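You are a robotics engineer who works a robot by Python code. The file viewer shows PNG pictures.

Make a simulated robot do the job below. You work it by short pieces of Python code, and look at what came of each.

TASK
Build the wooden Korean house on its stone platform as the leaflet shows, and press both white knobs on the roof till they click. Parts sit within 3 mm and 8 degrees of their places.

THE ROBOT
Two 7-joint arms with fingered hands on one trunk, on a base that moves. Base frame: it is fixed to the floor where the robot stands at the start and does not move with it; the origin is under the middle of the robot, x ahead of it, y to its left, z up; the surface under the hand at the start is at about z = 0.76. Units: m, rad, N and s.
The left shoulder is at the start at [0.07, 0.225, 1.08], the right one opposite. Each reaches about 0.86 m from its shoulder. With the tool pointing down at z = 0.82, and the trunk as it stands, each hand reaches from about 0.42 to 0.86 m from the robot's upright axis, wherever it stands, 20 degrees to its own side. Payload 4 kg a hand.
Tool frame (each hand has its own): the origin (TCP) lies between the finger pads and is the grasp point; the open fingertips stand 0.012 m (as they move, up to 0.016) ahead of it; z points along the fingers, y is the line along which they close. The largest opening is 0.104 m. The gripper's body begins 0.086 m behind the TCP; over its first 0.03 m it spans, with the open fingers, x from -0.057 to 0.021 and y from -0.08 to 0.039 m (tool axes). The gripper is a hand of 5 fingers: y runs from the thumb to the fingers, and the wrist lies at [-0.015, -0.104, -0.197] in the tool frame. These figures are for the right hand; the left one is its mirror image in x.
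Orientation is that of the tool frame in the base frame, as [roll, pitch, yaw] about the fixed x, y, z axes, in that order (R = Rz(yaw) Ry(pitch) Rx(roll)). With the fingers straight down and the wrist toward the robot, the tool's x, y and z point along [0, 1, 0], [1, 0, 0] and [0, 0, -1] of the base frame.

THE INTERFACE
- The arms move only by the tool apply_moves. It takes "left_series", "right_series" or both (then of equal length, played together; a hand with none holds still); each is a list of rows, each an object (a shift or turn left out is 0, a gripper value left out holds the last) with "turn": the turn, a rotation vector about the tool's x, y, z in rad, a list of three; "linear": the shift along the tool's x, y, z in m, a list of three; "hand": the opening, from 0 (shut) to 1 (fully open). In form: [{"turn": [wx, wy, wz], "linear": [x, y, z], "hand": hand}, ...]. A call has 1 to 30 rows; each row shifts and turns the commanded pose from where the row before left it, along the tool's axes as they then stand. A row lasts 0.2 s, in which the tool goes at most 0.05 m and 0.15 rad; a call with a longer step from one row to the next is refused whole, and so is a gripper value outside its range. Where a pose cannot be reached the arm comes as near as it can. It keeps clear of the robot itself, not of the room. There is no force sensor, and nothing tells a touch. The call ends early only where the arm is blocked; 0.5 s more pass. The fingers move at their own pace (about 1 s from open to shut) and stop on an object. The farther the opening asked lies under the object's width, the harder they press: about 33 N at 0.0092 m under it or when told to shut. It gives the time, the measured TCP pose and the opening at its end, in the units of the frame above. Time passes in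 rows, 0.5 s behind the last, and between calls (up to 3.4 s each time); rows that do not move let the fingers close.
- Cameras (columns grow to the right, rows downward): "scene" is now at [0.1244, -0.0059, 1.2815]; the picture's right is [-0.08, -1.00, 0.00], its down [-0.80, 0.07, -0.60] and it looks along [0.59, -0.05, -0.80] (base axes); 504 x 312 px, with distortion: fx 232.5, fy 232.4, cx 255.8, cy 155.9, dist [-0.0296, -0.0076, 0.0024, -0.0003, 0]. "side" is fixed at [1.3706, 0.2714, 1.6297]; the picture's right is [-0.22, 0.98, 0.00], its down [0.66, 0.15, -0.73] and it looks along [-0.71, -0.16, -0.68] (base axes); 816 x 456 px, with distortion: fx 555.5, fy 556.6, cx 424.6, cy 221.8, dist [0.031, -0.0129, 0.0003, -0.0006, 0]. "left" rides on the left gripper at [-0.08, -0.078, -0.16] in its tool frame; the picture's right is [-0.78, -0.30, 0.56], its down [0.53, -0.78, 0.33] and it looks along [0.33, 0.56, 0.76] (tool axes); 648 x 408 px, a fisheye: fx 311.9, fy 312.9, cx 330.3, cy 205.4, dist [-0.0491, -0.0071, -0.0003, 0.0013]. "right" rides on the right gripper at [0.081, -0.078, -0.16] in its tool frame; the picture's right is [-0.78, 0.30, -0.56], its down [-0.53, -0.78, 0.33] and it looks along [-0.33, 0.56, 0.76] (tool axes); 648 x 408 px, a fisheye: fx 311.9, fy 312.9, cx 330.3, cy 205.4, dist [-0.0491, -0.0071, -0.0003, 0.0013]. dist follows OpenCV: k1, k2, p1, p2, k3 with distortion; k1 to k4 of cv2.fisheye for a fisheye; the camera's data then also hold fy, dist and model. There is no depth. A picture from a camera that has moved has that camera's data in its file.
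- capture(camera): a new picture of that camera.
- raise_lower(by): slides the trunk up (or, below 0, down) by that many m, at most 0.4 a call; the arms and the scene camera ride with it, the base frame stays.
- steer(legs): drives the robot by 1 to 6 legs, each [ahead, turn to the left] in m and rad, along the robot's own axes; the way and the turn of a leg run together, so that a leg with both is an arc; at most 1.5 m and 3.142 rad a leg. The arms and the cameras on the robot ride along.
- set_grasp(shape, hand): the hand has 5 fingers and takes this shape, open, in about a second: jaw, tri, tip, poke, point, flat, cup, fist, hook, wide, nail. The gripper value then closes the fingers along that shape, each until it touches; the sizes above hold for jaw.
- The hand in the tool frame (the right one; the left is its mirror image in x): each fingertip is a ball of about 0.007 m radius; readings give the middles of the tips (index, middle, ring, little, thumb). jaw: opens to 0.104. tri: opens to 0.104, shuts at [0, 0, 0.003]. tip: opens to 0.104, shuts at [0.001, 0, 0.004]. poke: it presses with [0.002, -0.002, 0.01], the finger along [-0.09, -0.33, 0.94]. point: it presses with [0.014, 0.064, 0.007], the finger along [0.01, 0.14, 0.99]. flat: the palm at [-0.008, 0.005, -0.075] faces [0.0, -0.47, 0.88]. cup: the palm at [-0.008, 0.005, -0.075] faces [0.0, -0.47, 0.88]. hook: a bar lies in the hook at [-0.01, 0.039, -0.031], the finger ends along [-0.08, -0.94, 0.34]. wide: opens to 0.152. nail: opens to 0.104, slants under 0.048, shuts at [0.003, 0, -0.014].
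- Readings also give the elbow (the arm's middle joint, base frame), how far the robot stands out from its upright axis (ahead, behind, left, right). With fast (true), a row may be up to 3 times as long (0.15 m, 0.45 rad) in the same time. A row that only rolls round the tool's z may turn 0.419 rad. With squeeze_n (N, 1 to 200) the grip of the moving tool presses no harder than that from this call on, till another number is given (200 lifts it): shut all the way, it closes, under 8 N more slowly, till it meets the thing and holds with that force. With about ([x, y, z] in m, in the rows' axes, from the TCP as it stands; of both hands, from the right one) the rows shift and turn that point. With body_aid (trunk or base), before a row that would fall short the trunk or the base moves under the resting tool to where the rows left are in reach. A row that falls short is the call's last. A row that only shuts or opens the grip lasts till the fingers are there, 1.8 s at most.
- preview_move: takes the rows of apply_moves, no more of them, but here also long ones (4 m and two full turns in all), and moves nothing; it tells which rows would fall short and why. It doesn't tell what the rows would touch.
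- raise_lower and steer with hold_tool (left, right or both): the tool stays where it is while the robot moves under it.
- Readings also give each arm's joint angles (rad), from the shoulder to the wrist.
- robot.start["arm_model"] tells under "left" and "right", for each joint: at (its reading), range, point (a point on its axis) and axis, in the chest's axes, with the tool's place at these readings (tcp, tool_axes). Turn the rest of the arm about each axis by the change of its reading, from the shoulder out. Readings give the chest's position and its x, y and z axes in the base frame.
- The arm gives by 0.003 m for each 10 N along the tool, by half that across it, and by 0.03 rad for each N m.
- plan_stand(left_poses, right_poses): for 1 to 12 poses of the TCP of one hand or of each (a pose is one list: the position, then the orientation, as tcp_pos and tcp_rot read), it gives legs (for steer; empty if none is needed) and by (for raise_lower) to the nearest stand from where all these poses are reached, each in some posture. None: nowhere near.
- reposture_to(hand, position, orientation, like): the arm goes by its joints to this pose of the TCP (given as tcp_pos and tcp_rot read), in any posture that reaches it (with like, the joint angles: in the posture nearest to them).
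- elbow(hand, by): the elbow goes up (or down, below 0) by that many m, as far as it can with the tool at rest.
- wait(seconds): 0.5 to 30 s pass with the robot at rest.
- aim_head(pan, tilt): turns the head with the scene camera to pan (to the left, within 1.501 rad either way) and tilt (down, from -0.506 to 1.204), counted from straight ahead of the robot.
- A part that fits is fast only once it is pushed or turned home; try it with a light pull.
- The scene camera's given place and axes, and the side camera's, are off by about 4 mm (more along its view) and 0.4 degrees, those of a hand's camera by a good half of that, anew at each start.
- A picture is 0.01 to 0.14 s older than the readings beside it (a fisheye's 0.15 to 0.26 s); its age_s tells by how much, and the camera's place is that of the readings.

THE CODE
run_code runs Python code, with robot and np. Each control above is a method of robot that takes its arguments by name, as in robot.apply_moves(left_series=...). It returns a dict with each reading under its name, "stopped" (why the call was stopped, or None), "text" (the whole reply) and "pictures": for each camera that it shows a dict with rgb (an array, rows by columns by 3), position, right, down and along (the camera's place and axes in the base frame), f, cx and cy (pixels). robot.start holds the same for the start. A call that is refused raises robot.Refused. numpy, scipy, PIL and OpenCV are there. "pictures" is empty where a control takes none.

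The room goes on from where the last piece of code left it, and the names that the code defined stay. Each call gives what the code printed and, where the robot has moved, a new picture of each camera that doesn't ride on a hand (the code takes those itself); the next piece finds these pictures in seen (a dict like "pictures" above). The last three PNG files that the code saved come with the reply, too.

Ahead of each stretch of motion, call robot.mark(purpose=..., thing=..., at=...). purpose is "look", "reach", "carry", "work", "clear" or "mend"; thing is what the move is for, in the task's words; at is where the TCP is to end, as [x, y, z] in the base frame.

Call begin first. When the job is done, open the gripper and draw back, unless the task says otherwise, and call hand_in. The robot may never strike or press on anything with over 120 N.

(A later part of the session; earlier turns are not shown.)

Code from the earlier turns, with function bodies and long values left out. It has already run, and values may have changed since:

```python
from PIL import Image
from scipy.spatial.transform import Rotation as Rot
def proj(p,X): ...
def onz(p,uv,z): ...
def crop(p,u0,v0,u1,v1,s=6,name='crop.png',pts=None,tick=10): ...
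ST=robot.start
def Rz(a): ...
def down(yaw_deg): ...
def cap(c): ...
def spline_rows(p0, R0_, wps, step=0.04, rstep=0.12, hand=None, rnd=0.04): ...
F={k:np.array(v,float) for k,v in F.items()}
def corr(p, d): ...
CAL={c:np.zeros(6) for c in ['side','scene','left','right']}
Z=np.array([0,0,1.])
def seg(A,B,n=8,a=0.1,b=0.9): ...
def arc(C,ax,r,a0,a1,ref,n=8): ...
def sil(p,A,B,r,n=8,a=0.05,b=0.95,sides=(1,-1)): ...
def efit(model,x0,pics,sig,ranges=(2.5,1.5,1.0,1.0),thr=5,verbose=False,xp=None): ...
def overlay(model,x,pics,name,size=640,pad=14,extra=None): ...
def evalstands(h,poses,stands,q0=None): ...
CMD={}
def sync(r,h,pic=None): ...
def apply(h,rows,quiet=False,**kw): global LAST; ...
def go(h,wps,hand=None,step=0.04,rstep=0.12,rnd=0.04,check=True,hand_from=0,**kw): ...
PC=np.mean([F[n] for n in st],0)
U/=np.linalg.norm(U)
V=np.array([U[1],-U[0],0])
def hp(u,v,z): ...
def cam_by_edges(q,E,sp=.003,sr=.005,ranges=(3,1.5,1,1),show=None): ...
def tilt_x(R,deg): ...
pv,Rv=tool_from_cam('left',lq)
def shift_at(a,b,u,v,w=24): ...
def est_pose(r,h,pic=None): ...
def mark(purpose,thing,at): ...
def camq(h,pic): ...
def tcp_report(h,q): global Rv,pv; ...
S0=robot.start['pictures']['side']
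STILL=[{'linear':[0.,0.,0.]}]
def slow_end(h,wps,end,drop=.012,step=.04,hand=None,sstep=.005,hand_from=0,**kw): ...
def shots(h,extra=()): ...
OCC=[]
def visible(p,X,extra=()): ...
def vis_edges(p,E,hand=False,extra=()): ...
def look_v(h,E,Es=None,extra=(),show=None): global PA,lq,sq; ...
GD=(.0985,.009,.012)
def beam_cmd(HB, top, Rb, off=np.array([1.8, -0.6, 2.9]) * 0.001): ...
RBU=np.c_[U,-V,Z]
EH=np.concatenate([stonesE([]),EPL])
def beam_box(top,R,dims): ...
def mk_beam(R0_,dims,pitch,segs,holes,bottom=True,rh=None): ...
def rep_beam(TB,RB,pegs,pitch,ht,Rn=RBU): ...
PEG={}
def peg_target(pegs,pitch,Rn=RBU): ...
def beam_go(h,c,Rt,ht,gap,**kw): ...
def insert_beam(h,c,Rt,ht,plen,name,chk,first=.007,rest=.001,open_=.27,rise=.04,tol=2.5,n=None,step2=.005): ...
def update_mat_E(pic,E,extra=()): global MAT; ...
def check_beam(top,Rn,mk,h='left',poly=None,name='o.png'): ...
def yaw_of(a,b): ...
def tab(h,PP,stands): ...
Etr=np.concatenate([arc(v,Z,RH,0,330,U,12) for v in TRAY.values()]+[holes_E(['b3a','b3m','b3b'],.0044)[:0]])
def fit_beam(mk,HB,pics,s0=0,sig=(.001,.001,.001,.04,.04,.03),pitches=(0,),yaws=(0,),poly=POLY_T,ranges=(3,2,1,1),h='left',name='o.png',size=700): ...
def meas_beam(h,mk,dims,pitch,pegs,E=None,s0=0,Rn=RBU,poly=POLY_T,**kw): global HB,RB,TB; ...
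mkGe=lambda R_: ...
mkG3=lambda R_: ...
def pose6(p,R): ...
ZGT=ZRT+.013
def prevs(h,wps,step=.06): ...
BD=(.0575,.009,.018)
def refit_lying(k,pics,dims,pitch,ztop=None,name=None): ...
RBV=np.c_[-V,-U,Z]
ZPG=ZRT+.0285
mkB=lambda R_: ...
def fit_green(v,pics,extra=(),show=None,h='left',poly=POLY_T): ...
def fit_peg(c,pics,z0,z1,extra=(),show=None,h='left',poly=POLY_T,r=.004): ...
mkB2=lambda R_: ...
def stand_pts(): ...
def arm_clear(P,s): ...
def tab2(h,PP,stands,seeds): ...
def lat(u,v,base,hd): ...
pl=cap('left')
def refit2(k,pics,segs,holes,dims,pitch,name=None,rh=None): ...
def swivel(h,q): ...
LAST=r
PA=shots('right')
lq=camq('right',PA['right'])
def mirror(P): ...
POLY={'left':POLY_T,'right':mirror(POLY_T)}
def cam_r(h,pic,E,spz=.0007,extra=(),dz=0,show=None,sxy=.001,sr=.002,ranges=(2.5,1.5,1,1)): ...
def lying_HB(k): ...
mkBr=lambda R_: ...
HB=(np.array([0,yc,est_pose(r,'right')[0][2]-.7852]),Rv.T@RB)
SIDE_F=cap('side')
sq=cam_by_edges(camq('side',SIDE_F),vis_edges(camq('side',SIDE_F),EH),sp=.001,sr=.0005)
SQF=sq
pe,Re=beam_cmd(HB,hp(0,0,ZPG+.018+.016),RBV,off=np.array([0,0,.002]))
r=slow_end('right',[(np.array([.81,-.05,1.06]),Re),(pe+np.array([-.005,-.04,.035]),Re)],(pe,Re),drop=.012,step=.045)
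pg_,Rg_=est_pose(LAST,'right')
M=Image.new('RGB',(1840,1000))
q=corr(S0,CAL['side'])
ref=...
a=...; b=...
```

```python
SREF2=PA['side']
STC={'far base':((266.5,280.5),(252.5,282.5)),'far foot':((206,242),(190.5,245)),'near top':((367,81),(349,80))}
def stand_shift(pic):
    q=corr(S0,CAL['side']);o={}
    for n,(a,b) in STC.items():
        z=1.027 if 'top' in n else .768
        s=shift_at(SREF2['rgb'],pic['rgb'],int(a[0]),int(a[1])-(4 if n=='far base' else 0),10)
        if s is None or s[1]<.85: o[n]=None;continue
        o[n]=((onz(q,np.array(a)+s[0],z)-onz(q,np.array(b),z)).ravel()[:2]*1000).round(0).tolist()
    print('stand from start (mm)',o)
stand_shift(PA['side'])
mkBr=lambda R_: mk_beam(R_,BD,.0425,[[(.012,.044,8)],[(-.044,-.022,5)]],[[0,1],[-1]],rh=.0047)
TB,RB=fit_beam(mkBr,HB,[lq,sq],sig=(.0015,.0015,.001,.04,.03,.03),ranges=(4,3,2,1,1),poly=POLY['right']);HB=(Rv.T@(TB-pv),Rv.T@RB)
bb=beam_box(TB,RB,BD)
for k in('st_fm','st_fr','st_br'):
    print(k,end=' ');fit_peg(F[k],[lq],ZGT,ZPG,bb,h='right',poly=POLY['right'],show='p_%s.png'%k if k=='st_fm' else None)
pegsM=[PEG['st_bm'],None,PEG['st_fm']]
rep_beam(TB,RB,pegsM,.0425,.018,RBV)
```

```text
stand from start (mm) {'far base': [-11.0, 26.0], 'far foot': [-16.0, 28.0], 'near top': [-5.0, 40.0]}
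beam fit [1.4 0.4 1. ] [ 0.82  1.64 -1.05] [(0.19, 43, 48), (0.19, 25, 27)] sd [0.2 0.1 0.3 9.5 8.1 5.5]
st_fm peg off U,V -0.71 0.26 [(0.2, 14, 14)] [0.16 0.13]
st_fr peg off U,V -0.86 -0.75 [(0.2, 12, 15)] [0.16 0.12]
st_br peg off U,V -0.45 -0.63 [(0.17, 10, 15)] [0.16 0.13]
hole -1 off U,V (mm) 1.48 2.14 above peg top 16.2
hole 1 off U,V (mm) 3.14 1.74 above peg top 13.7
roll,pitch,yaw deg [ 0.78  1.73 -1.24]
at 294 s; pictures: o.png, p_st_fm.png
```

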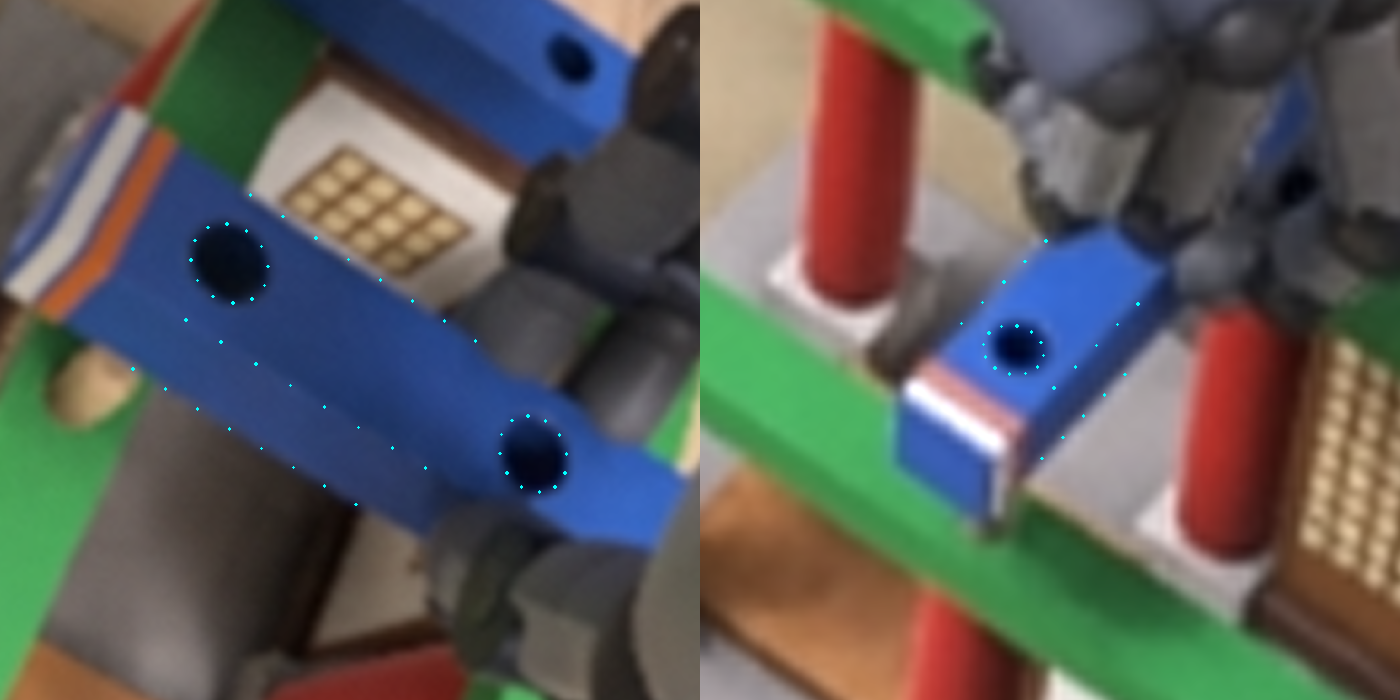

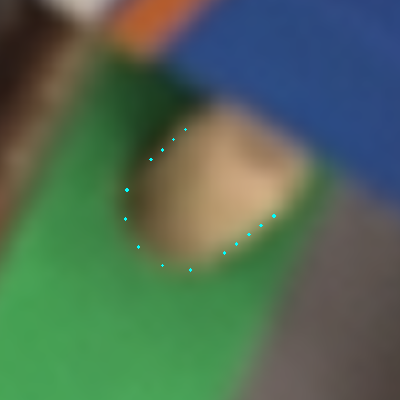

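```python
def fit_static(top,Rn,dims,pitch,pics,segs,holes,sig,rh=.0047,show=None):
    keep=list(OCC);OCC[:]=[o for o in OCC if np.linalg.norm(o[0][:2]-top[:2])>.001 or abs(o[0][2]-top[2])>.014]
    base=mk_beam(Rn,dims,pitch,[segs]*len(pics),[holes]*len(pics),rh=rh);x0=np.r_[top,0,0,0];ms=[]
    for i,p in enumerate(pics):
        E_=base(x0,p,i);ok=visible(p,E_[:,:3]);uv=proj(p,E_[:,:3]);ok&=(uv[:,1]>3)&(uv[:,1]<p['rgb'].shape[0]-3);ms.append(ok)
    OCC[:]=keep;m=lambda x,p,i: base(x,p,i)[ms[i]]
    x=efit(m,x0,pics,sig,ranges=(2.5,1.5,1,1));d=x[:3]-top
    print('off U,V,z',np.round([d@U*1000,d@V*1000,d[2]*1000],2),'rot deg',np.degrees(Rn.T@x[3:]).round(2),efit.rms)
    if show: overlay(m,x,pics,show,size=600,pad=20)
    return x[:3],Rot.from_rotvec(x[3:]).as_matrix()@Rn
plq=camq('left',pl);plq=cam_by_edges(plq,vis_edges(plq,np.concatenate([EH,Etr]),True),sp=.002,sr=.003);print(cam_by_edges.info)
STAT={}
STAT['gb']=fit_static(hp(0,.0425,ZGT),RBU,GD,.085,[SQF],[(-.075,-.012,10),(.012,.07,10)],[],[.0015,.0015,.0001,.0005,.0005,.01])
STAT['gf']=fit_static(hp(0,-.0425,ZGT),RBU,GD,.085,[SQF],[(-.075,-.012,10),(.012,.07,10)],[],[.0015,.0015,.0001,.0005,.0005,.01])
STAT['xL']=fit_static(hp(.085,0,ZGT+.018),RBV,BD,.0425,[SQF],[(-.044,.044,12)],[-1,0,1],[.0015,.0015,.0001,.0005,.0005,.03])
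fit_static(hp(0,-.0425,ZGT),RBU,GD,.085,[SQF,plq],[(-.075,-.012,10),(.012,.07,10)],[],[.0015,.0015,.002,.0005,.0005,.01],show='o1.png')
fit_static(hp(.085,0,ZGT+.018),RBV,BD,.0425,[SQF,plq],[(-.044,.044,12)],[-1,0,1],[.0015,.0015,.002,.0005,.0005,.03])
def beam_E(T,R,dims,segs,holes=(),pitch=0,rh=.0047):
    o=[seg(T+R[:,0]*s0+R[:,1]*sb*dims[1],T+R[:,0]*s1+R[:,1]*sb*dims[1],k,0,1) for s0,s1,k in segs for sb in(1,-1)]
    o+=[arc(T+R[:,0]*j*pitch,Z,rh,0,330,U,12) for j in holes];E=np.concatenate(o);E[:,2]+=.00001;return E
def peg_E(c,campos,z0,z1,r=.004):
    p={'position':campos};B=np.r_[c[:2],z0];T=np.r_[c[:2],z1];v=campos-B
    if np.hypot(v[0],v[1])<.03: return np.zeros((0,6))
    return np.concatenate([sil(p,B,T,r,5,.15,.8),arc(B,Z,r,-60,60,v,5)])
# the occluder boxes are a little larger than the beams: shrink them so that the beams' own edges count as seen
def fix_occ():
    for i,(C,A,hs) in enumerate(OCC):
        if abs(hs[0]-.0985)<1e-6: OCC[i]=(np.r_[C[:2],ZGT-.0062]-V*.0008,A,np.array([.0984,.0078,.0058]))
        if abs(hs[1]-.0575)<1e-6: OCC[i]=(np.r_[C[:2],ZGT+.0088],A,np.array([.0078,.0574,.0088]))
        if abs(hs[2]-.014)<1e-6 and hs[0]==.004: OCC[i]=(C,A,np.array([.002,.002,.0135]))
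fix_occ()
def upperE(campos,pegs=('st_fm','st_bm','st_fr','st_br')):
    o=[beam_E(*STAT[k],GD,[(-.075,-.012,10),(.012,.07,10)]) for k in('gb','gf')]
    o+=[beam_E(*STAT[k],BD,[(-.044,.044,10)],(-1,0,1),.0425) for k in('xL','xM','xR') if k in STAT]
    o+=[peg_E(PEG[k],campos,ZGT,ZPG) for k in pegs];return np.concatenate(o)
lq=cam_r('right',PA['right'],np.concatenate([EH,upperE(lq['position'])]),extra=bb,show='cam.png',sxy=.002,spz=.0015,sr=.004);tcp_report('right',lq)
HB0=(np.array([0,-.001,.0034]),tilt_x(np.eye(3),3)@np.diag([1,-1,-1.]))
TB,RB=fit_beam(mkBr,HB0,[lq,sq],sig=(.0015,.0015,.001,.02,.01,.03),ranges=(4,3,2,1,1),poly=POLY['right']);HB=(Rv.T@(TB-pv),Rv.T@RB)
rep_beam(TB,RB,pegsM,.0425,.018,RBV)
```

```text
cam shift [ 0.3  2.  -0.7] turn [-2.5 -2.  -1.1] [(0.19, 134, 146)]
off U,V,z [-0.01 -1.03  0.  ] rot deg [ 0.   -0.    0.38] [(0.11, 59, 60)]
off U,V,z [ 0.   -0.61 -0.  ] rot deg [ 0.    0.   -0.34] [(0.1, 58, 59)]
off U,V,z [-0.24 -0.15 -0.  ] rot deg [0.  0.  0.9] [(0.15, 72, 72)]
off U,V,z [ 0.01 -0.93 -0.45] rot deg [-0.   -0.   -0.34] [(0.1, 58, 59), (0.11, 57, 60)]
off U,V,z [-0.32 -0.78 -0.71] rot deg [-0.    0.01  0.94] [(0.19, 72, 72), (0.3, 71, 72)]
right tcp shift [ 0.3  3.  -0.8] turn [-4.7 -3.4 -2.7] [(0.19, 177, 207)]
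tcp [0.8198 0.2727 0.9508] minus cmd (mm) [0.7 3.  0.4] [-6.8 -4.5 -5.2]
beam fit [ 0.9 -0.5  1.1] [ 0.76  1.34 -1.63] [(0.24, 44, 48), (0.19, 26, 27)] sd [0.2 0.1 0.3 9.  6.5 4.5]
hole -1 off U,V (mm) 1.8 1.13 above peg top 16.7
hole 1 off U,V (mm) 3.77 0.73 above peg top 14.4
roll,pitch,yaw deg [ 0.98  1.55 -1.45]
at 294 s; pictures: o1.png, cam.png, o.png
```

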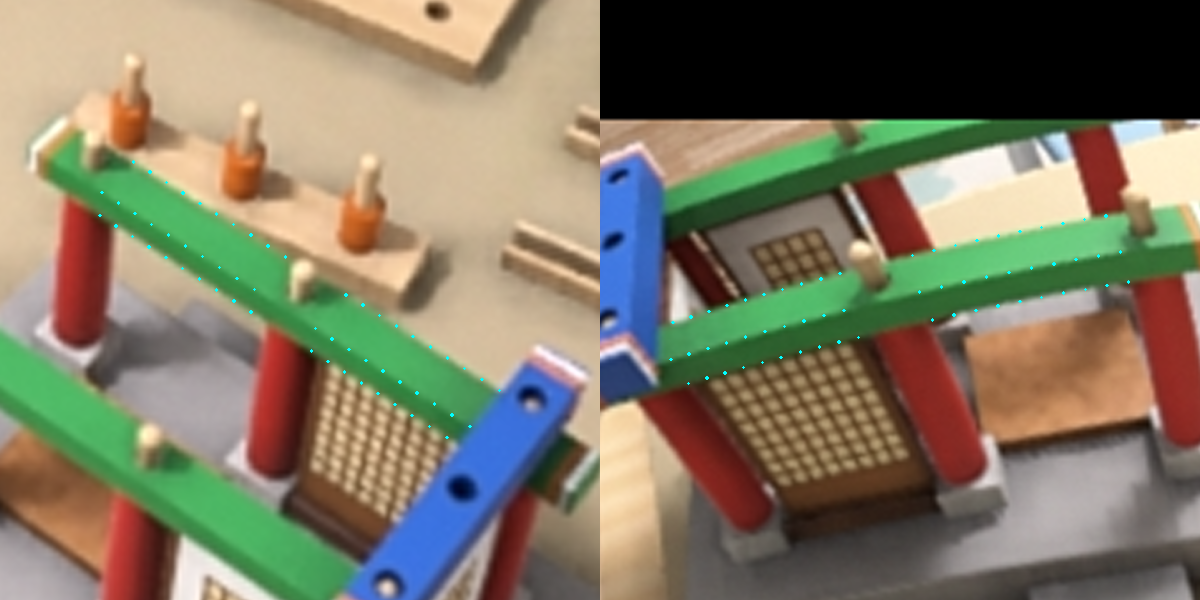

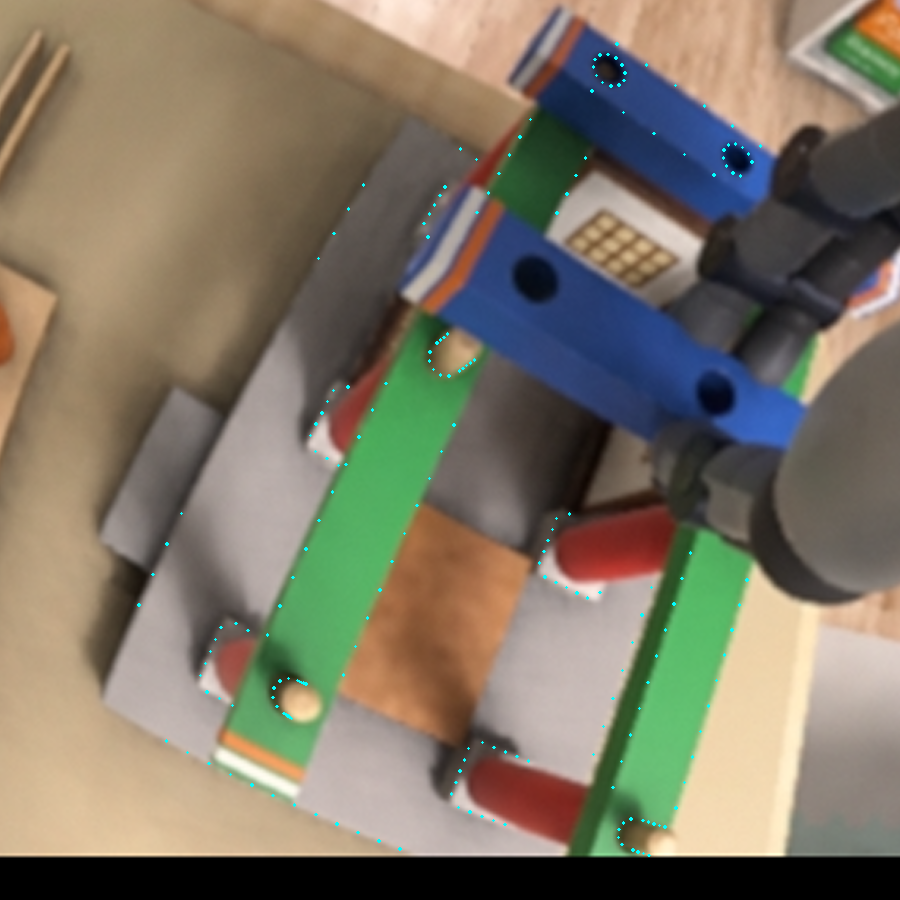

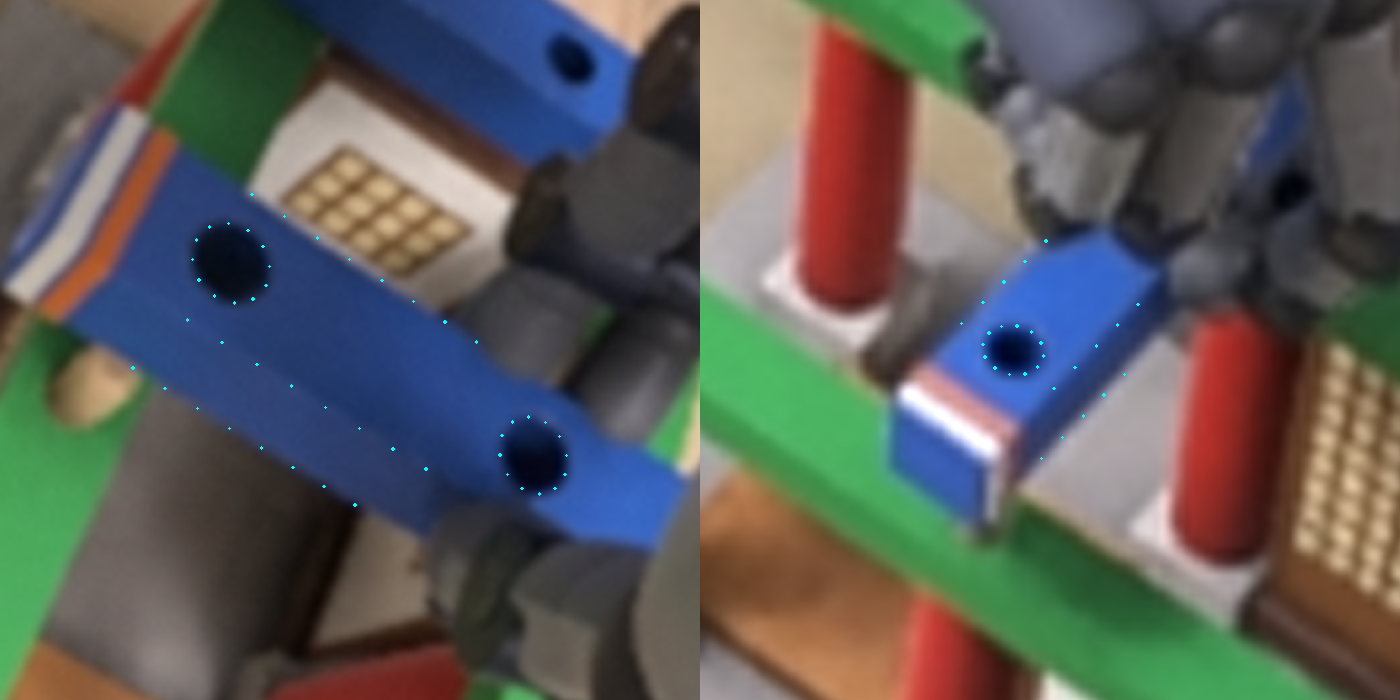

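```python
cM,RtM=peg_target(pegsM,.0425,RBV);print(cM,yaw_of(RtM) if False else np.degrees(np.arctan2(RtM[1,0],RtM[0,0])))
mark('carry','blue cross beam',CMD['right'][0]-Z*.0115)
r=beam_go('right',cM,RtM,.018,.004)
```

```text
[0.81848731 0.26889145 0.91492671] 151.90494583735295
t 295.5 cmd [0.8173 0.267  0.9389] dev(mm) [ 0.3 -0.4 -0.3] rot(mrad) [-0.  1.  2.] open 0.0145 stopped None q [0.85, 0.24, -0.87, 1.29, 0.82, -1.03, -0.05]
at 296 s; pictures: scene, side
```

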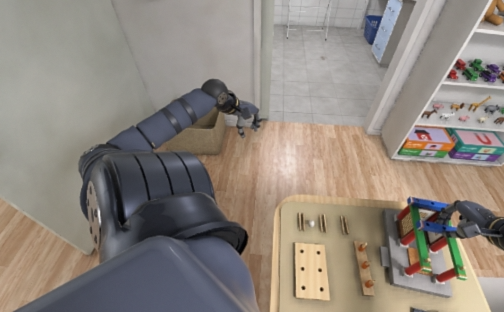

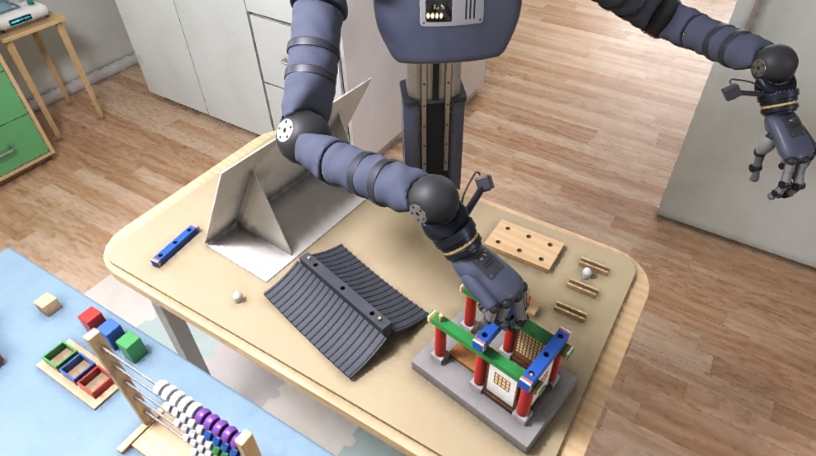

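```python
print(lq['position'])
EU=np.concatenate([EH,upperE(lq['position'])])
pg_,Rg_=est_pose(LAST,'right')
bb=beam_box(pg_+Rg_@HB[0],Rg_@HB[1],BD)
PA=shots('right');s=camq('side',PA['side'])
lq=cam_r('right',PA['right'],EU,extra=bb,sxy=.002,spz=.0015,sr=.004,show='cam.png')
p,R=CMD['right'];hb=[(p+R@np.array([-.015,-.01,-.07]),R.T,np.array([.045,.06,.08]))]
sq=cam_by_edges(s,vis_edges(s,EH,False,list(bb)+hb),sp=.001,sr=.0005);print('side',cam_by_edges.info)
tcp_report('right',lq)
TB,RB=fit_beam(mkBr,HB,[lq,sq],poly=POLY['right'],pitches=(0,),yaws=(0,-.02,.02));
rep_beam(TB,RB,pegsM,.0425,.018,RBV)
```

```text
[0.71007338 0.23182281 1.10621445]
right tcp shift [ 0.4  2.1 -0.7] turn [ 1.2 -0.6  2.1] [(0.26, 150, 179)]
side cam shift [ 0. -0. -0.] turn [-0.  -0.  -0.1] [(0.1, 66, 78)]
tcp [0.818  0.2687 0.938 ] minus cmd (mm) [ 0.7  1.7 -0.9] [1.5 1.4 4.2]
beam fit [ 0.1  0.1 -0.1] [ 0.26  0.62 -0.24] [(0.19, 44, 47), (0.1, 27, 27)] sd [0.2 0.1 0.3 9.3 8.5 5.4]
hole -1 off U,V (mm) -0.79 0.96 above peg top 2.7
hole 1 off U,V (mm) -1.24 0.5 above peg top 2.5
roll,pitch,yaw deg [0.   0.1  0.19]
at 296 s; pictures: cam.png, o.png
```

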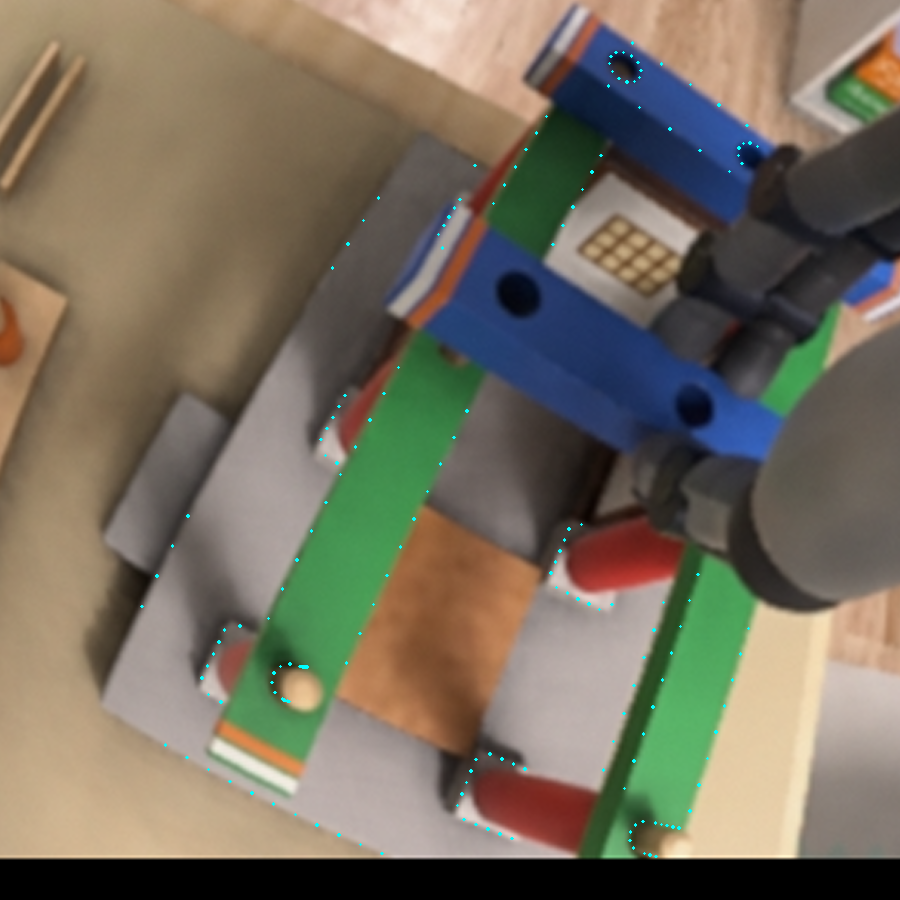

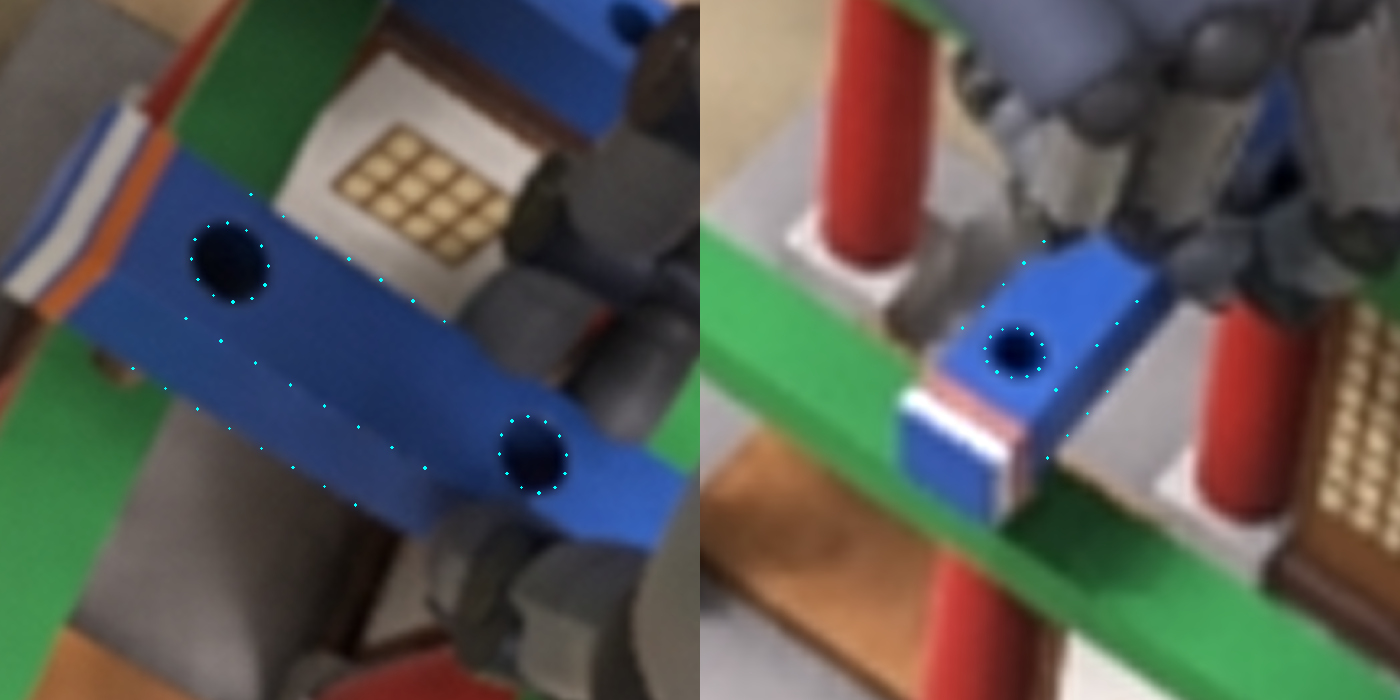

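```python
HB=(Rv.T@(TB-pv),Rv.T@RB)
mark('carry','blue cross beam',CMD['right'][0]-Z*.017)
ok=insert_beam('right',cM,RtM,.018,.0155,'blue cross beam',[TB+RB[:,0]*.0425,TB-RB[:,0]*.0425],first=.006,rise=.035)
print(ok)
PA=shots('right');
from PIL import Image
Image.fromarray(PA['right']['rgb']).save('r.png')
```

```text
t 296.7 cmd [0.8171 0.2683 0.9303] dev(mm) [ 0.9 -0.8  0. ] rot(mrad) [-1. -0.  6.] open 0.0145 stopped None q [0.84, 0.24, -0.87, 1.27, 0.82, -1.02, -0.06]
extra dz 0.3 shift px [([1.059999942779541, 0.33000001311302185], 0.978), None]
NOT ON
False
at 297 s; pictures: scene, side, r.png
```

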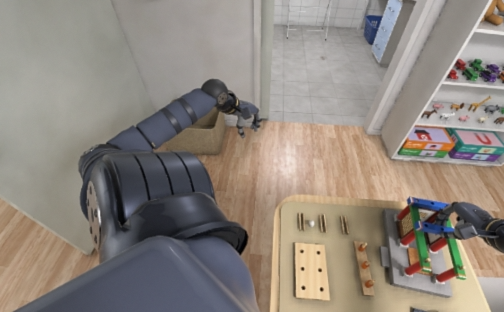

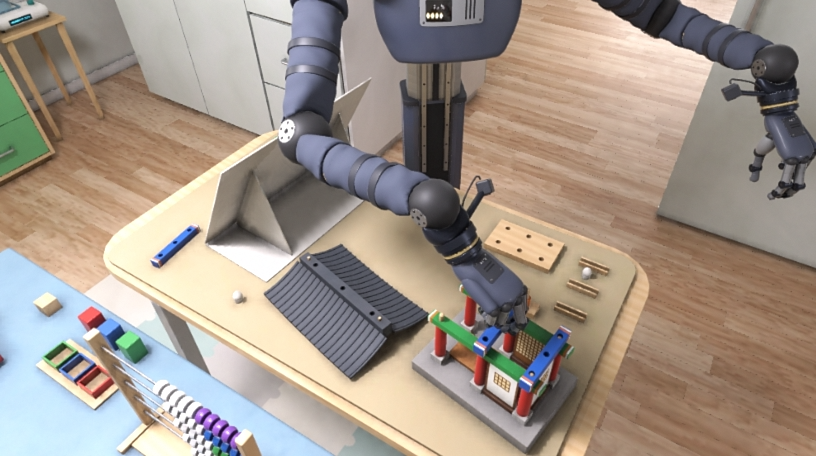

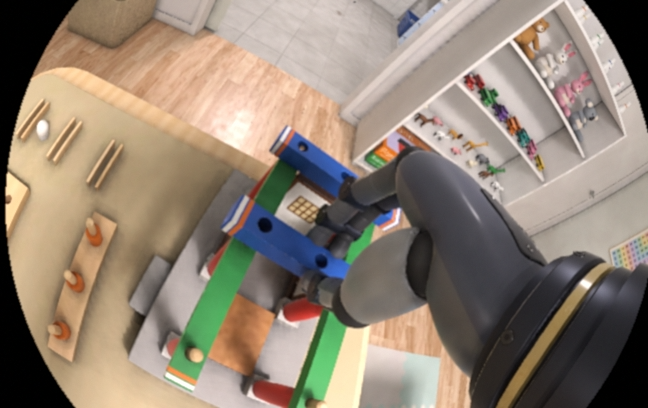

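```python
h='right';p2,R1=CMD[h];p3=p2-Z*.0085
r=apply(h,spline_rows(p2,R1,[(p3,R1)],step=.005,rnd=0))
dz=(est_pose(r,h)[0]-p3)[2]+.0003;print('extra',dz*1000)
if dz<.003:
    mark('clear','blue cross beam',p3+Z*.035)
    apply(h,[{'hand':.27}]+spline_rows(p3,R1,[(p3+Z*.008,R1)],step=.008,rnd=0)+spline_rows(p3+Z*.008,R1,[(p3+Z*.035,R1)],step=.02,rnd=0)+STILL)
PA=shots('right');Image.fromarray(PA['right']['rgb']).save('r.png')
print(stand_shift(PA['side']))
```

```text
t 297.5 cmd [0.8171 0.2683 0.9218] dev(mm) [ 0.6 -0.5 -0.6] rot(mrad) [-1. -0.  6.] open 0.0145 stopped None q [0.83, 0.23, -0.87, 1.26, 0.82, -1.0, -0.07]
extra -0.26004707167456315
t 299.7 cmd [0.8171 0.2683 0.9568] dev(mm) [ 0.8 -0.1  0.8] rot(mrad) [ 1. -2.  4.] open 0.0300 stopped None q [0.87, 0.24, -0.86, 1.32, 0.82, -1.08, -0.03]
stand from start (mm) {'far base': [-11.0, 26.0], 'far foot': [-16.0, 28.0], 'near top': [-5.0, 40.0]}
None
at 300 s; pictures: scene, side, r.png
```

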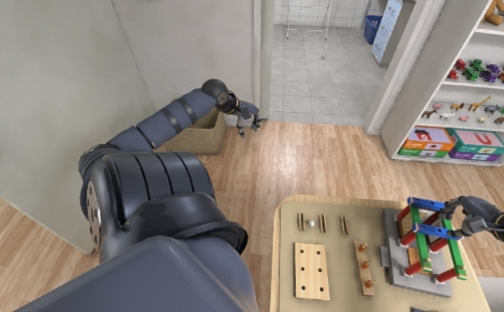

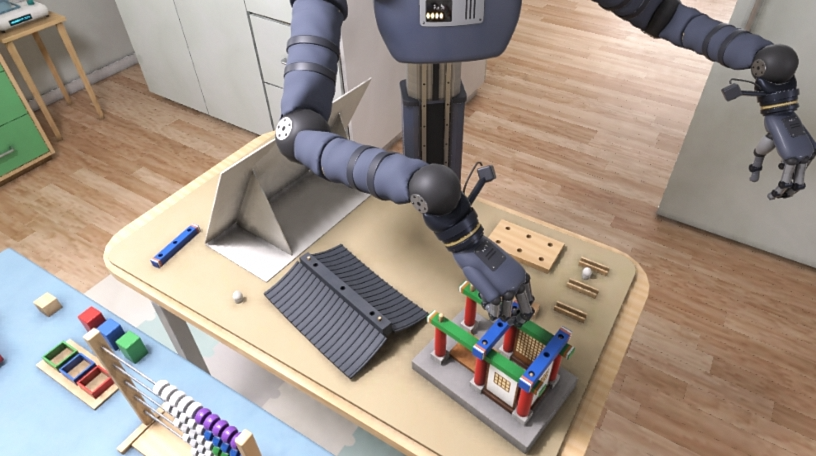

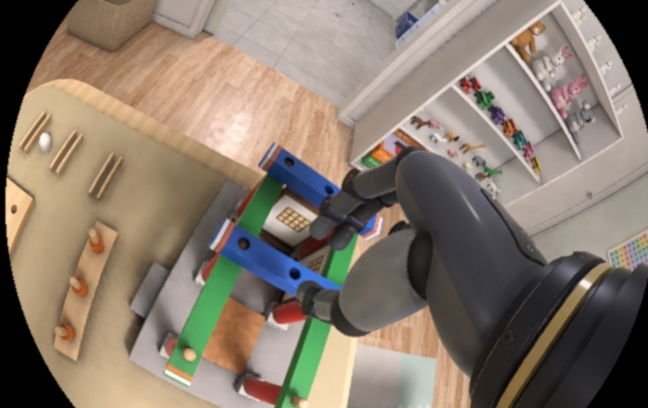

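```python
print(STAT['xL']);print(OCC[-3:])
topM=np.r_[cM[:2],.9174]
OCC.append(beam_box(topM,RBV,BD)[0])
EU=np.concatenate([EH,upperE(lq['position'])])
s=camq('side',PA['side'])
lq=cam_r('right',PA['right'],EU,sxy=.002,spz=.0015,sr=.004)
p,R=CMD['right'];hb=[(p+R@np.array([-.015,-.01,-.07]),R.T,np.array([.045,.06,.08]))]
sq=cam_by_edges(s,vis_edges(s,EH,False,hb),sp=.001,sr=.0005);print('side',cam_by_edges.info)
tcp_report('right',lq)
x=check_beam(topM,RBV,mkBr,h='right')
```

```text
(array([0.85800999, 0.34316504, 0.91742442]), array([[-0.89033413, -0.45530775, -0.00001267],
       [ 0.45530775, -0.89033413,  0.00002653],
       [-0.00002336,  0.00001785,  1.        ]]))
[(array([0.85520102, 0.24867681, 0.89322671]), array([[ 0.46919837,  0.8830928 ,  0.        ],
       [ 0.8830928 , -0.46919837,  0.        ],
       [ 0.        ,  0.        ,  1.        ]]), array([0.0984, 0.0078, 0.0058])), (array([0.78013813, 0.28855867, 0.89322671]), array([[ 0.46919837,  0.8830928 ,  0.        ],
       [ 0.8830928 , -0.46919837,  0.        ],
       [ 0.        ,  0.        ,  1.        ]]), array([0.0984, 0.0078, 0.0058])), (array([0.85825791, 0.34330527, 0.90822671]), array([[ 0.46919837,  0.8830928 ,  0.        ],
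       [ 0.8830928 , -0.46919837,  0.        ],
       [ 0.        ,  0.        ,  1.        ]]), array([0.0078, 0.0574, 0.0088]))]
right tcp shift [ 0.2  2.6 -4.5] turn [-3.2 -1.7 -2.2] [(0.21, 142, 170)]
side cam shift [ 0.  -0.   0.1] turn [ 0.   0.  -0.1] [(0.09, 68, 82)]
tcp [0.8181 0.2708 0.9531] minus cmd (mm) [ 1.   2.5 -3.7] [-3.6 -3.3  2.3]
seat off U,V,z (mm) [ 0.2 -0.5 -0.8] rot deg [0.3  0.74 0.62] [(0.28, 47, 48), (0.11, 27, 27)]
at 300 s; pictures: o.png
```

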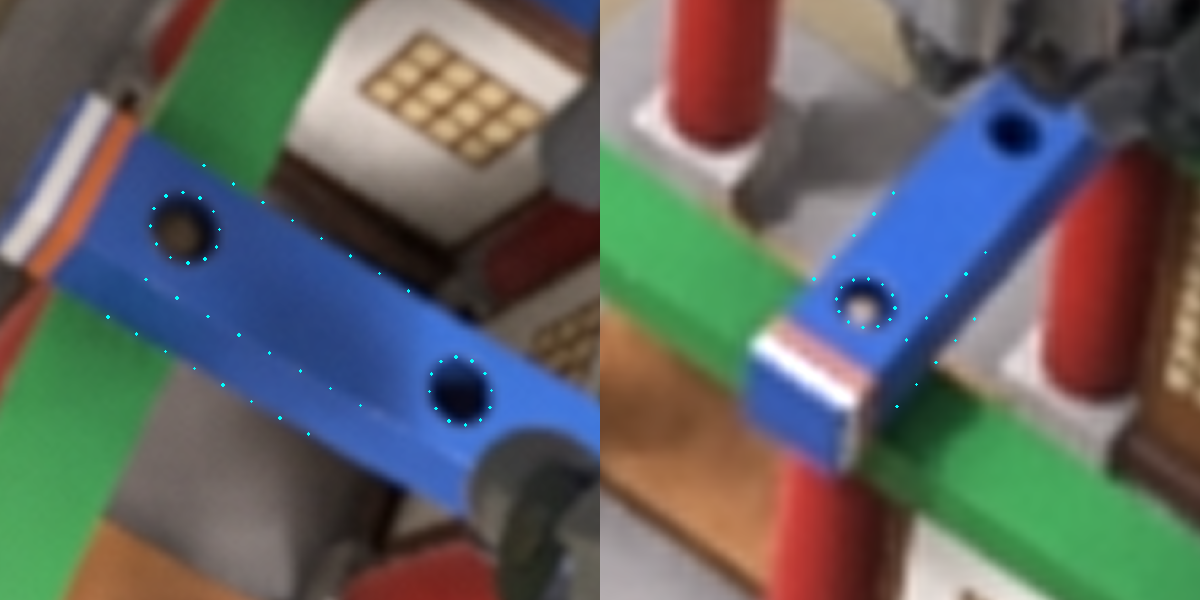

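```python
STAT['xM']=fit_static(topM,RBV,BD,.0425,[lq,sq],[(-.04,.04,10)],[-1,0,1],[.001,.001,.0002,.002,.002,.02],show=None) if False else (np.r_[x[:2],.9174],Rz(x[5])@RBV)
print(STAT['xM'])
print(LAST['text'])
print({k:v for k,v in F.items() if k.startswith('b1') or k.startswith('g3') or k.startswith('b2')})
```

```text
(array([0.81820095, 0.26931671, 0.9174    ]), array([[-0.88810157, -0.45964725,  0.        ],
       [ 0.45964725, -0.88810157,  0.        ],
       [ 0.        ,  0.        ,  1.        ]]))
time: 299.7
left_tcp_pos: [0.4043, 0.7303, 0.9536]
left_tcp_rot: [3.139, 0.007, 2.133]
left_opening: 0.0369
left_shape: tri
left_fingertips: [[-0.009, 0.0259, 0.004], [0.0091, 0.026, 0.0041], [0.0246, -0.0064, -0.0563], [0.0373, -0.0085, -0.062], [0.0001, -0.0271, 0.0032]]
left_joint angles: [-0.503, 0.948, 0.62, 1.775, 1.026, -1.047, 0.045]
left_elbow: [0.0496, 0.5168, 1.1225]
right_tcp_pos: [0.8226, 0.2702, 0.9582]
right_tcp_rot: [3.07, -0.03, 2.689]
right_opening: 0.03
right_shape: tri
right_fingertips: [[0.0076, 0.0213, 0.0041], [-0.0078, 0.0209, 0.0048], [-0.0248, -0.0076, -0.0545], [-0.0357, -0.0089, -0.0622], [-0.0003, -0.0221, 0.0021]]
right_joint angles: [0.874, 0.243, -0.855, 1.318, 0.824, -1.075, -0.033]
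right_elbow: [0.6343, -0.1088, 1.091]
right joints allow a turn about the tool's z of: [1.92, -1.047]
trunk travel left (down, up): [-0.785, 0.155]
robot x, y, heading: [0.2296, 0.0467, 0.354]
stands out: [0.693, 0.27, 0.641, 0.369]
chest position: [0.2257, 0.0497, 1.2897]
chest axes: [[0.9378, 0.3471, -0.0001], [-0.3471, 0.9378, -0.0002], [0.0, 0.0002, 1.0]]
head pan, tilt: [0.977, 0.85]
{'b1a': array([ 0.68902511, -0.45296102,  0.78520442]), 'b1m': array([ 0.64764841, -0.44325439,  0.78520643]), 'b1b': array([ 0.60627171, -0.43354776,  0.78520845]), 'b2a': array([ 0.65520445, -0.52668532,  0.78464107]), 'b2m': array([ 0.61597668, -0.51033199,  0.78464197]), 'b2b': array([ 0.5767489 , -0.49397865,  0.78464287]), 'g3a': array([ 0.39092686, -0.43876434,  0.77905412]), 'g3m': array([ 0.30878493, -0.41690789,  0.77905309]), 'g3b': array([ 0.22664301, -0.39505144,  0.77905206])}
at 300 s; pictures: none, as the robot has not moved
```

```python
print(ST['chest position']);cz0=ST['chest position'][2]
pegsR=[PEG['st_br'],None,PEG['st_fr']];cR,RtR=peg_target(pegsR,.0425,RBV);print(cR)
poses=[(np.r_[F['b1m'][:2],.7875],tilt_x(down(76.8),-3)),(np.r_[cR[:2],.92],tilt_x(down(62),-3)),(np.r_[F['g3m'][:2],.784],tilt_x(down(75),-3)),(np.r_[PC[:2],.955],tilt_x(down(-28),-3))]
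st=[(.2296,.0467,np.degrees(.354),z-cz0) for z in (1.29,1.33,1.36,1.39,1.41,1.44)]
m,Q,P=evalstands('right',poses,st,LAST['right_joint angles'])
print(m.round(2));print(Q[:,0].round(2));print(Q[:,1].round(2))
print(swivel('right',LAST['right_joint angles']))
```

```text
[-0.0008, 0.0009, 1.0798]
[0.7782275  0.19360633 0.91492671]
[[-2.92 -3.15 -4.36 -3.75]
 [-2.65 -2.83 -4.27 -3.43]
 [-2.58 -2.59 -4.23 -3.2 ]
 [-2.34 -2.35 -4.08 -2.97]
 [-2.24 -2.19 -4.2  -2.82]
 [-2.11 -1.96 -4.53 -2.59]]
[[ 2.97  0.62 -1.08  0.06  1.04 -1.98 -1.  ]
 [ 2.97  0.63 -1.11  0.1   1.05 -1.99 -1.12]
 [ 2.97  0.63 -1.16  0.03  0.99 -1.97 -1.2 ]
 [ 2.89  0.81 -1.09  0.38  1.08 -2.01 -1.02]
 [ 2.89  0.82 -1.09  0.38  1.07 -2.01 -1.05]
 [ 2.89  0.84 -1.09  0.38  1.05 -2.01 -1.1 ]]
[[ 2.64  0.09 -0.79  0.38  1.13 -1.84 -0.11]
 [ 2.62  0.08 -0.79  0.38  1.15 -1.84 -0.11]
 [ 2.6   0.08 -0.79  0.38  1.17 -1.85 -0.1 ]
 [ 2.58  0.08 -0.79  0.38  1.18 -1.85 -0.1 ]
 [ 2.57  0.07 -0.79  0.38  1.19 -1.85 -0.1 ]
 [ 2.55  0.07 -0.79  0.38  1.21 -1.85 -0.1 ]]
(np.float64(45.0), np.float64(0.18), array([ 0.49,  0.13, -0.14]), array([ 0.26, -0.06, -0.2 ]))
at 300 s; pictures: none, as the robot has not moved
```

```python
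st=[(.2257,.0497,np.degrees(.354),z) for z in (1.29,1.33,1.36,1.39,1.41,1.44)]
m,Q,P=evalstands('right',poses,st,LAST['right_joint angles'])
print(m.round(2));print(Q[:,0].round(2));print(Q[:,1].round(2))
for i in range(len(st)): print([swivel('right',Q[i,j])[0] for j in range(4)])
```

```text
[[ 0.5   0.87 -0.36  0.25]
 [ 0.3   0.88 -0.65  0.29]
 [ 0.09  0.85  0.32  0.26]
 [-0.05  0.82  0.22  0.22]
 [-0.18  0.8   0.2   0.19]
 [-0.37  0.76  0.26 -0.01]]
[[-0.42  0.86  0.54  0.95  1.7  -1.47 -2.  ]
 [-0.28  0.85  0.43  0.75  1.67 -1.45 -2.13]
 [-0.13  0.84  0.36  0.54  1.62 -1.44 -2.25]
 [ 0.16  0.84  0.28  0.12  1.5  -1.42 -2.49]
 [ 0.27  0.83  0.13  0.03  1.59 -1.41 -2.59]
 [-0.07  0.78  0.13  0.43  1.79 -1.28 -2.37]]
[[ 0.77  0.52 -1.    1.64  0.78 -1.    0.18]
 [ 0.7   0.48 -0.98  1.56  0.74 -0.94  0.12]
 [ 0.65  0.45 -0.97  1.49  0.72 -0.88  0.07]
 [ 0.61  0.42 -0.96  1.41  0.71 -0.81  0.02]
 [ 0.6   0.4  -0.96  1.35  0.71 -0.77 -0.01]
 [ 0.58  0.36 -0.97  1.26  0.72 -0.69 -0.06]]
[np.float64(72.0), np.float64(58.0), np.float64(131.0), np.float64(65.0)]
[np.float64(71.0), np.float64(55.0), np.float64(123.0), np.float64(58.0)]
[np.float64(68.0), np.float64(53.0), np.float64(-131.0), np.float64(55.0)]
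[np.float64(129.0), np.float64(52.0), np.float64(102.0), np.float64(53.0)]
[np.float64(-119.0), np.float64(52.0), np.float64(173.0), np.float64(53.0)]
[np.float64(77.0), np.float64(51.0), np.float64(-163.0), np.float64(51.0)]
at 300 s; pictures: none, as the robot has not moved
```

```python
print(HB)
HB2=HB
pb=np.r_[F['b1m'][:2],0];Rb1=tilt_x(down(76.8),-3)
mark('reach','blue cross beam',pb+Z*.845)
r=robot.raise_lower(by=.12);LAST=r;sync(r,'right');sync(r,'left');print(CMD['right'][0],r['chest position'],r['right_elbow'],r['stopped'])
wps=[(np.array([.80,.10,1.11]),tilt_x(down(62),-3)),(np.array([.76,-.22,1.11]),tilt_x(down(70),-3)),(pb+np.array([0,-.01,1.09]),Rb1),(pb+Z*.965,Rb1)]
prevs('right',wps)
```

```text
(array([-0.00113482, -0.00083421,  0.00237304]), array([[ 0.99888326,  0.03279764,  0.03400809],
       [ 0.03032596, -0.99702875,  0.0708096 ],
       [ 0.03622943, -0.0696992 , -0.99690995]]))
[0.81697138 0.26847946 1.07645485] [0.2258, 0.0505, 1.4096] [0.635, -0.109, 1.2149] None
15 every row is in reach
at 302 s; pictures: scene, side
```

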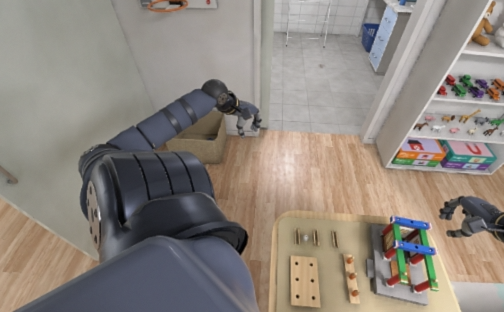

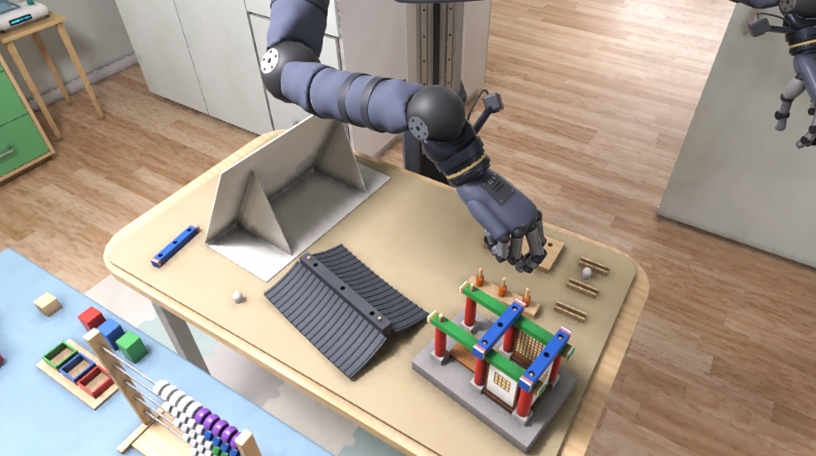

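```python
SIDE2=cap('side');SCN2=cap('scene')
r=go('right',wps,hand=.33,step=.045,rnd=.06)
print(r['right_elbow'],r['chest position'],swivel('right',r['right_joint angles']))
stand_shift(cap('side'))
```

```text
t 306.6 cmd [ 0.6476 -0.4433  0.965 ] dev(mm) [-4.2  1.5  1.8] rot(mrad) [-1. -2. -2.] open 0.0352 stopped None q [-0.57, 0.88, 0.7, 1.16, 1.72, -1.53, -1.85]
[0.3708, -0.4145, 1.2325] [0.2255, 0.05, 1.4097] (np.float64(71.0), np.float64(0.16), array([ 0.11, -0.49, -0.25]), array([-0.09, -0.26, -0.18]))
stand from start (mm) {'far base': [-11.0, 26.0], 'far foot': [-16.0, 30.0], 'near top': None}
at 307 s; pictures: scene, side
```

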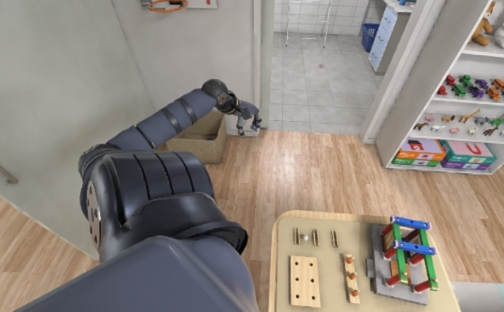

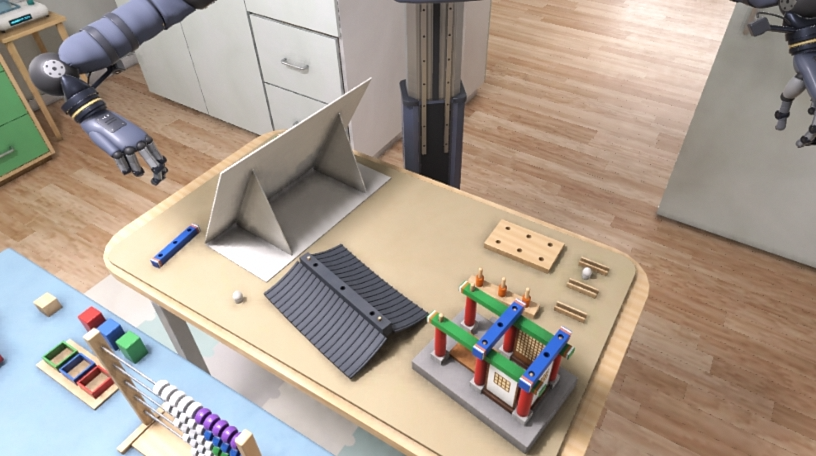

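```python
SIDE3=cap('side');SCN3=cap('scene')
r=robot.raise_lower(by=-.125);LAST=r;sync(r,'right');sync(r,'left');print(CMD['right'][0],r['chest position'],r['right_elbow'],r['stopped'])
PA=shots('right');rq=camq('right',PA['right']);sq=camq('side',PA['side'])
Image.fromarray(PA['right']['rgb']).save('r.png')
print(F['b1m'])
refit2('b1',[rq],[[(-.04,.04,14)]],[[-1,0,1]],BD,.0425,name='o.png')
print(F['b1m'],yaw_of('b1a','b1b'))
```

```text
[ 0.64334496 -0.44164696  0.84276919] [0.2253, 0.0515, 1.2846] [0.3731, -0.4172, 1.1091] None
[ 0.64764841 -0.44325439  0.78520643]
b1 [ 2.4  0.1  0.1  0.2 -0.1  5.6] [(0.21, 63, 78)]
[ 0.65005366 -0.44314761  0.78531899] 77.11890375893135
at 309 s; pictures: scene, side, r.png, o.png
```

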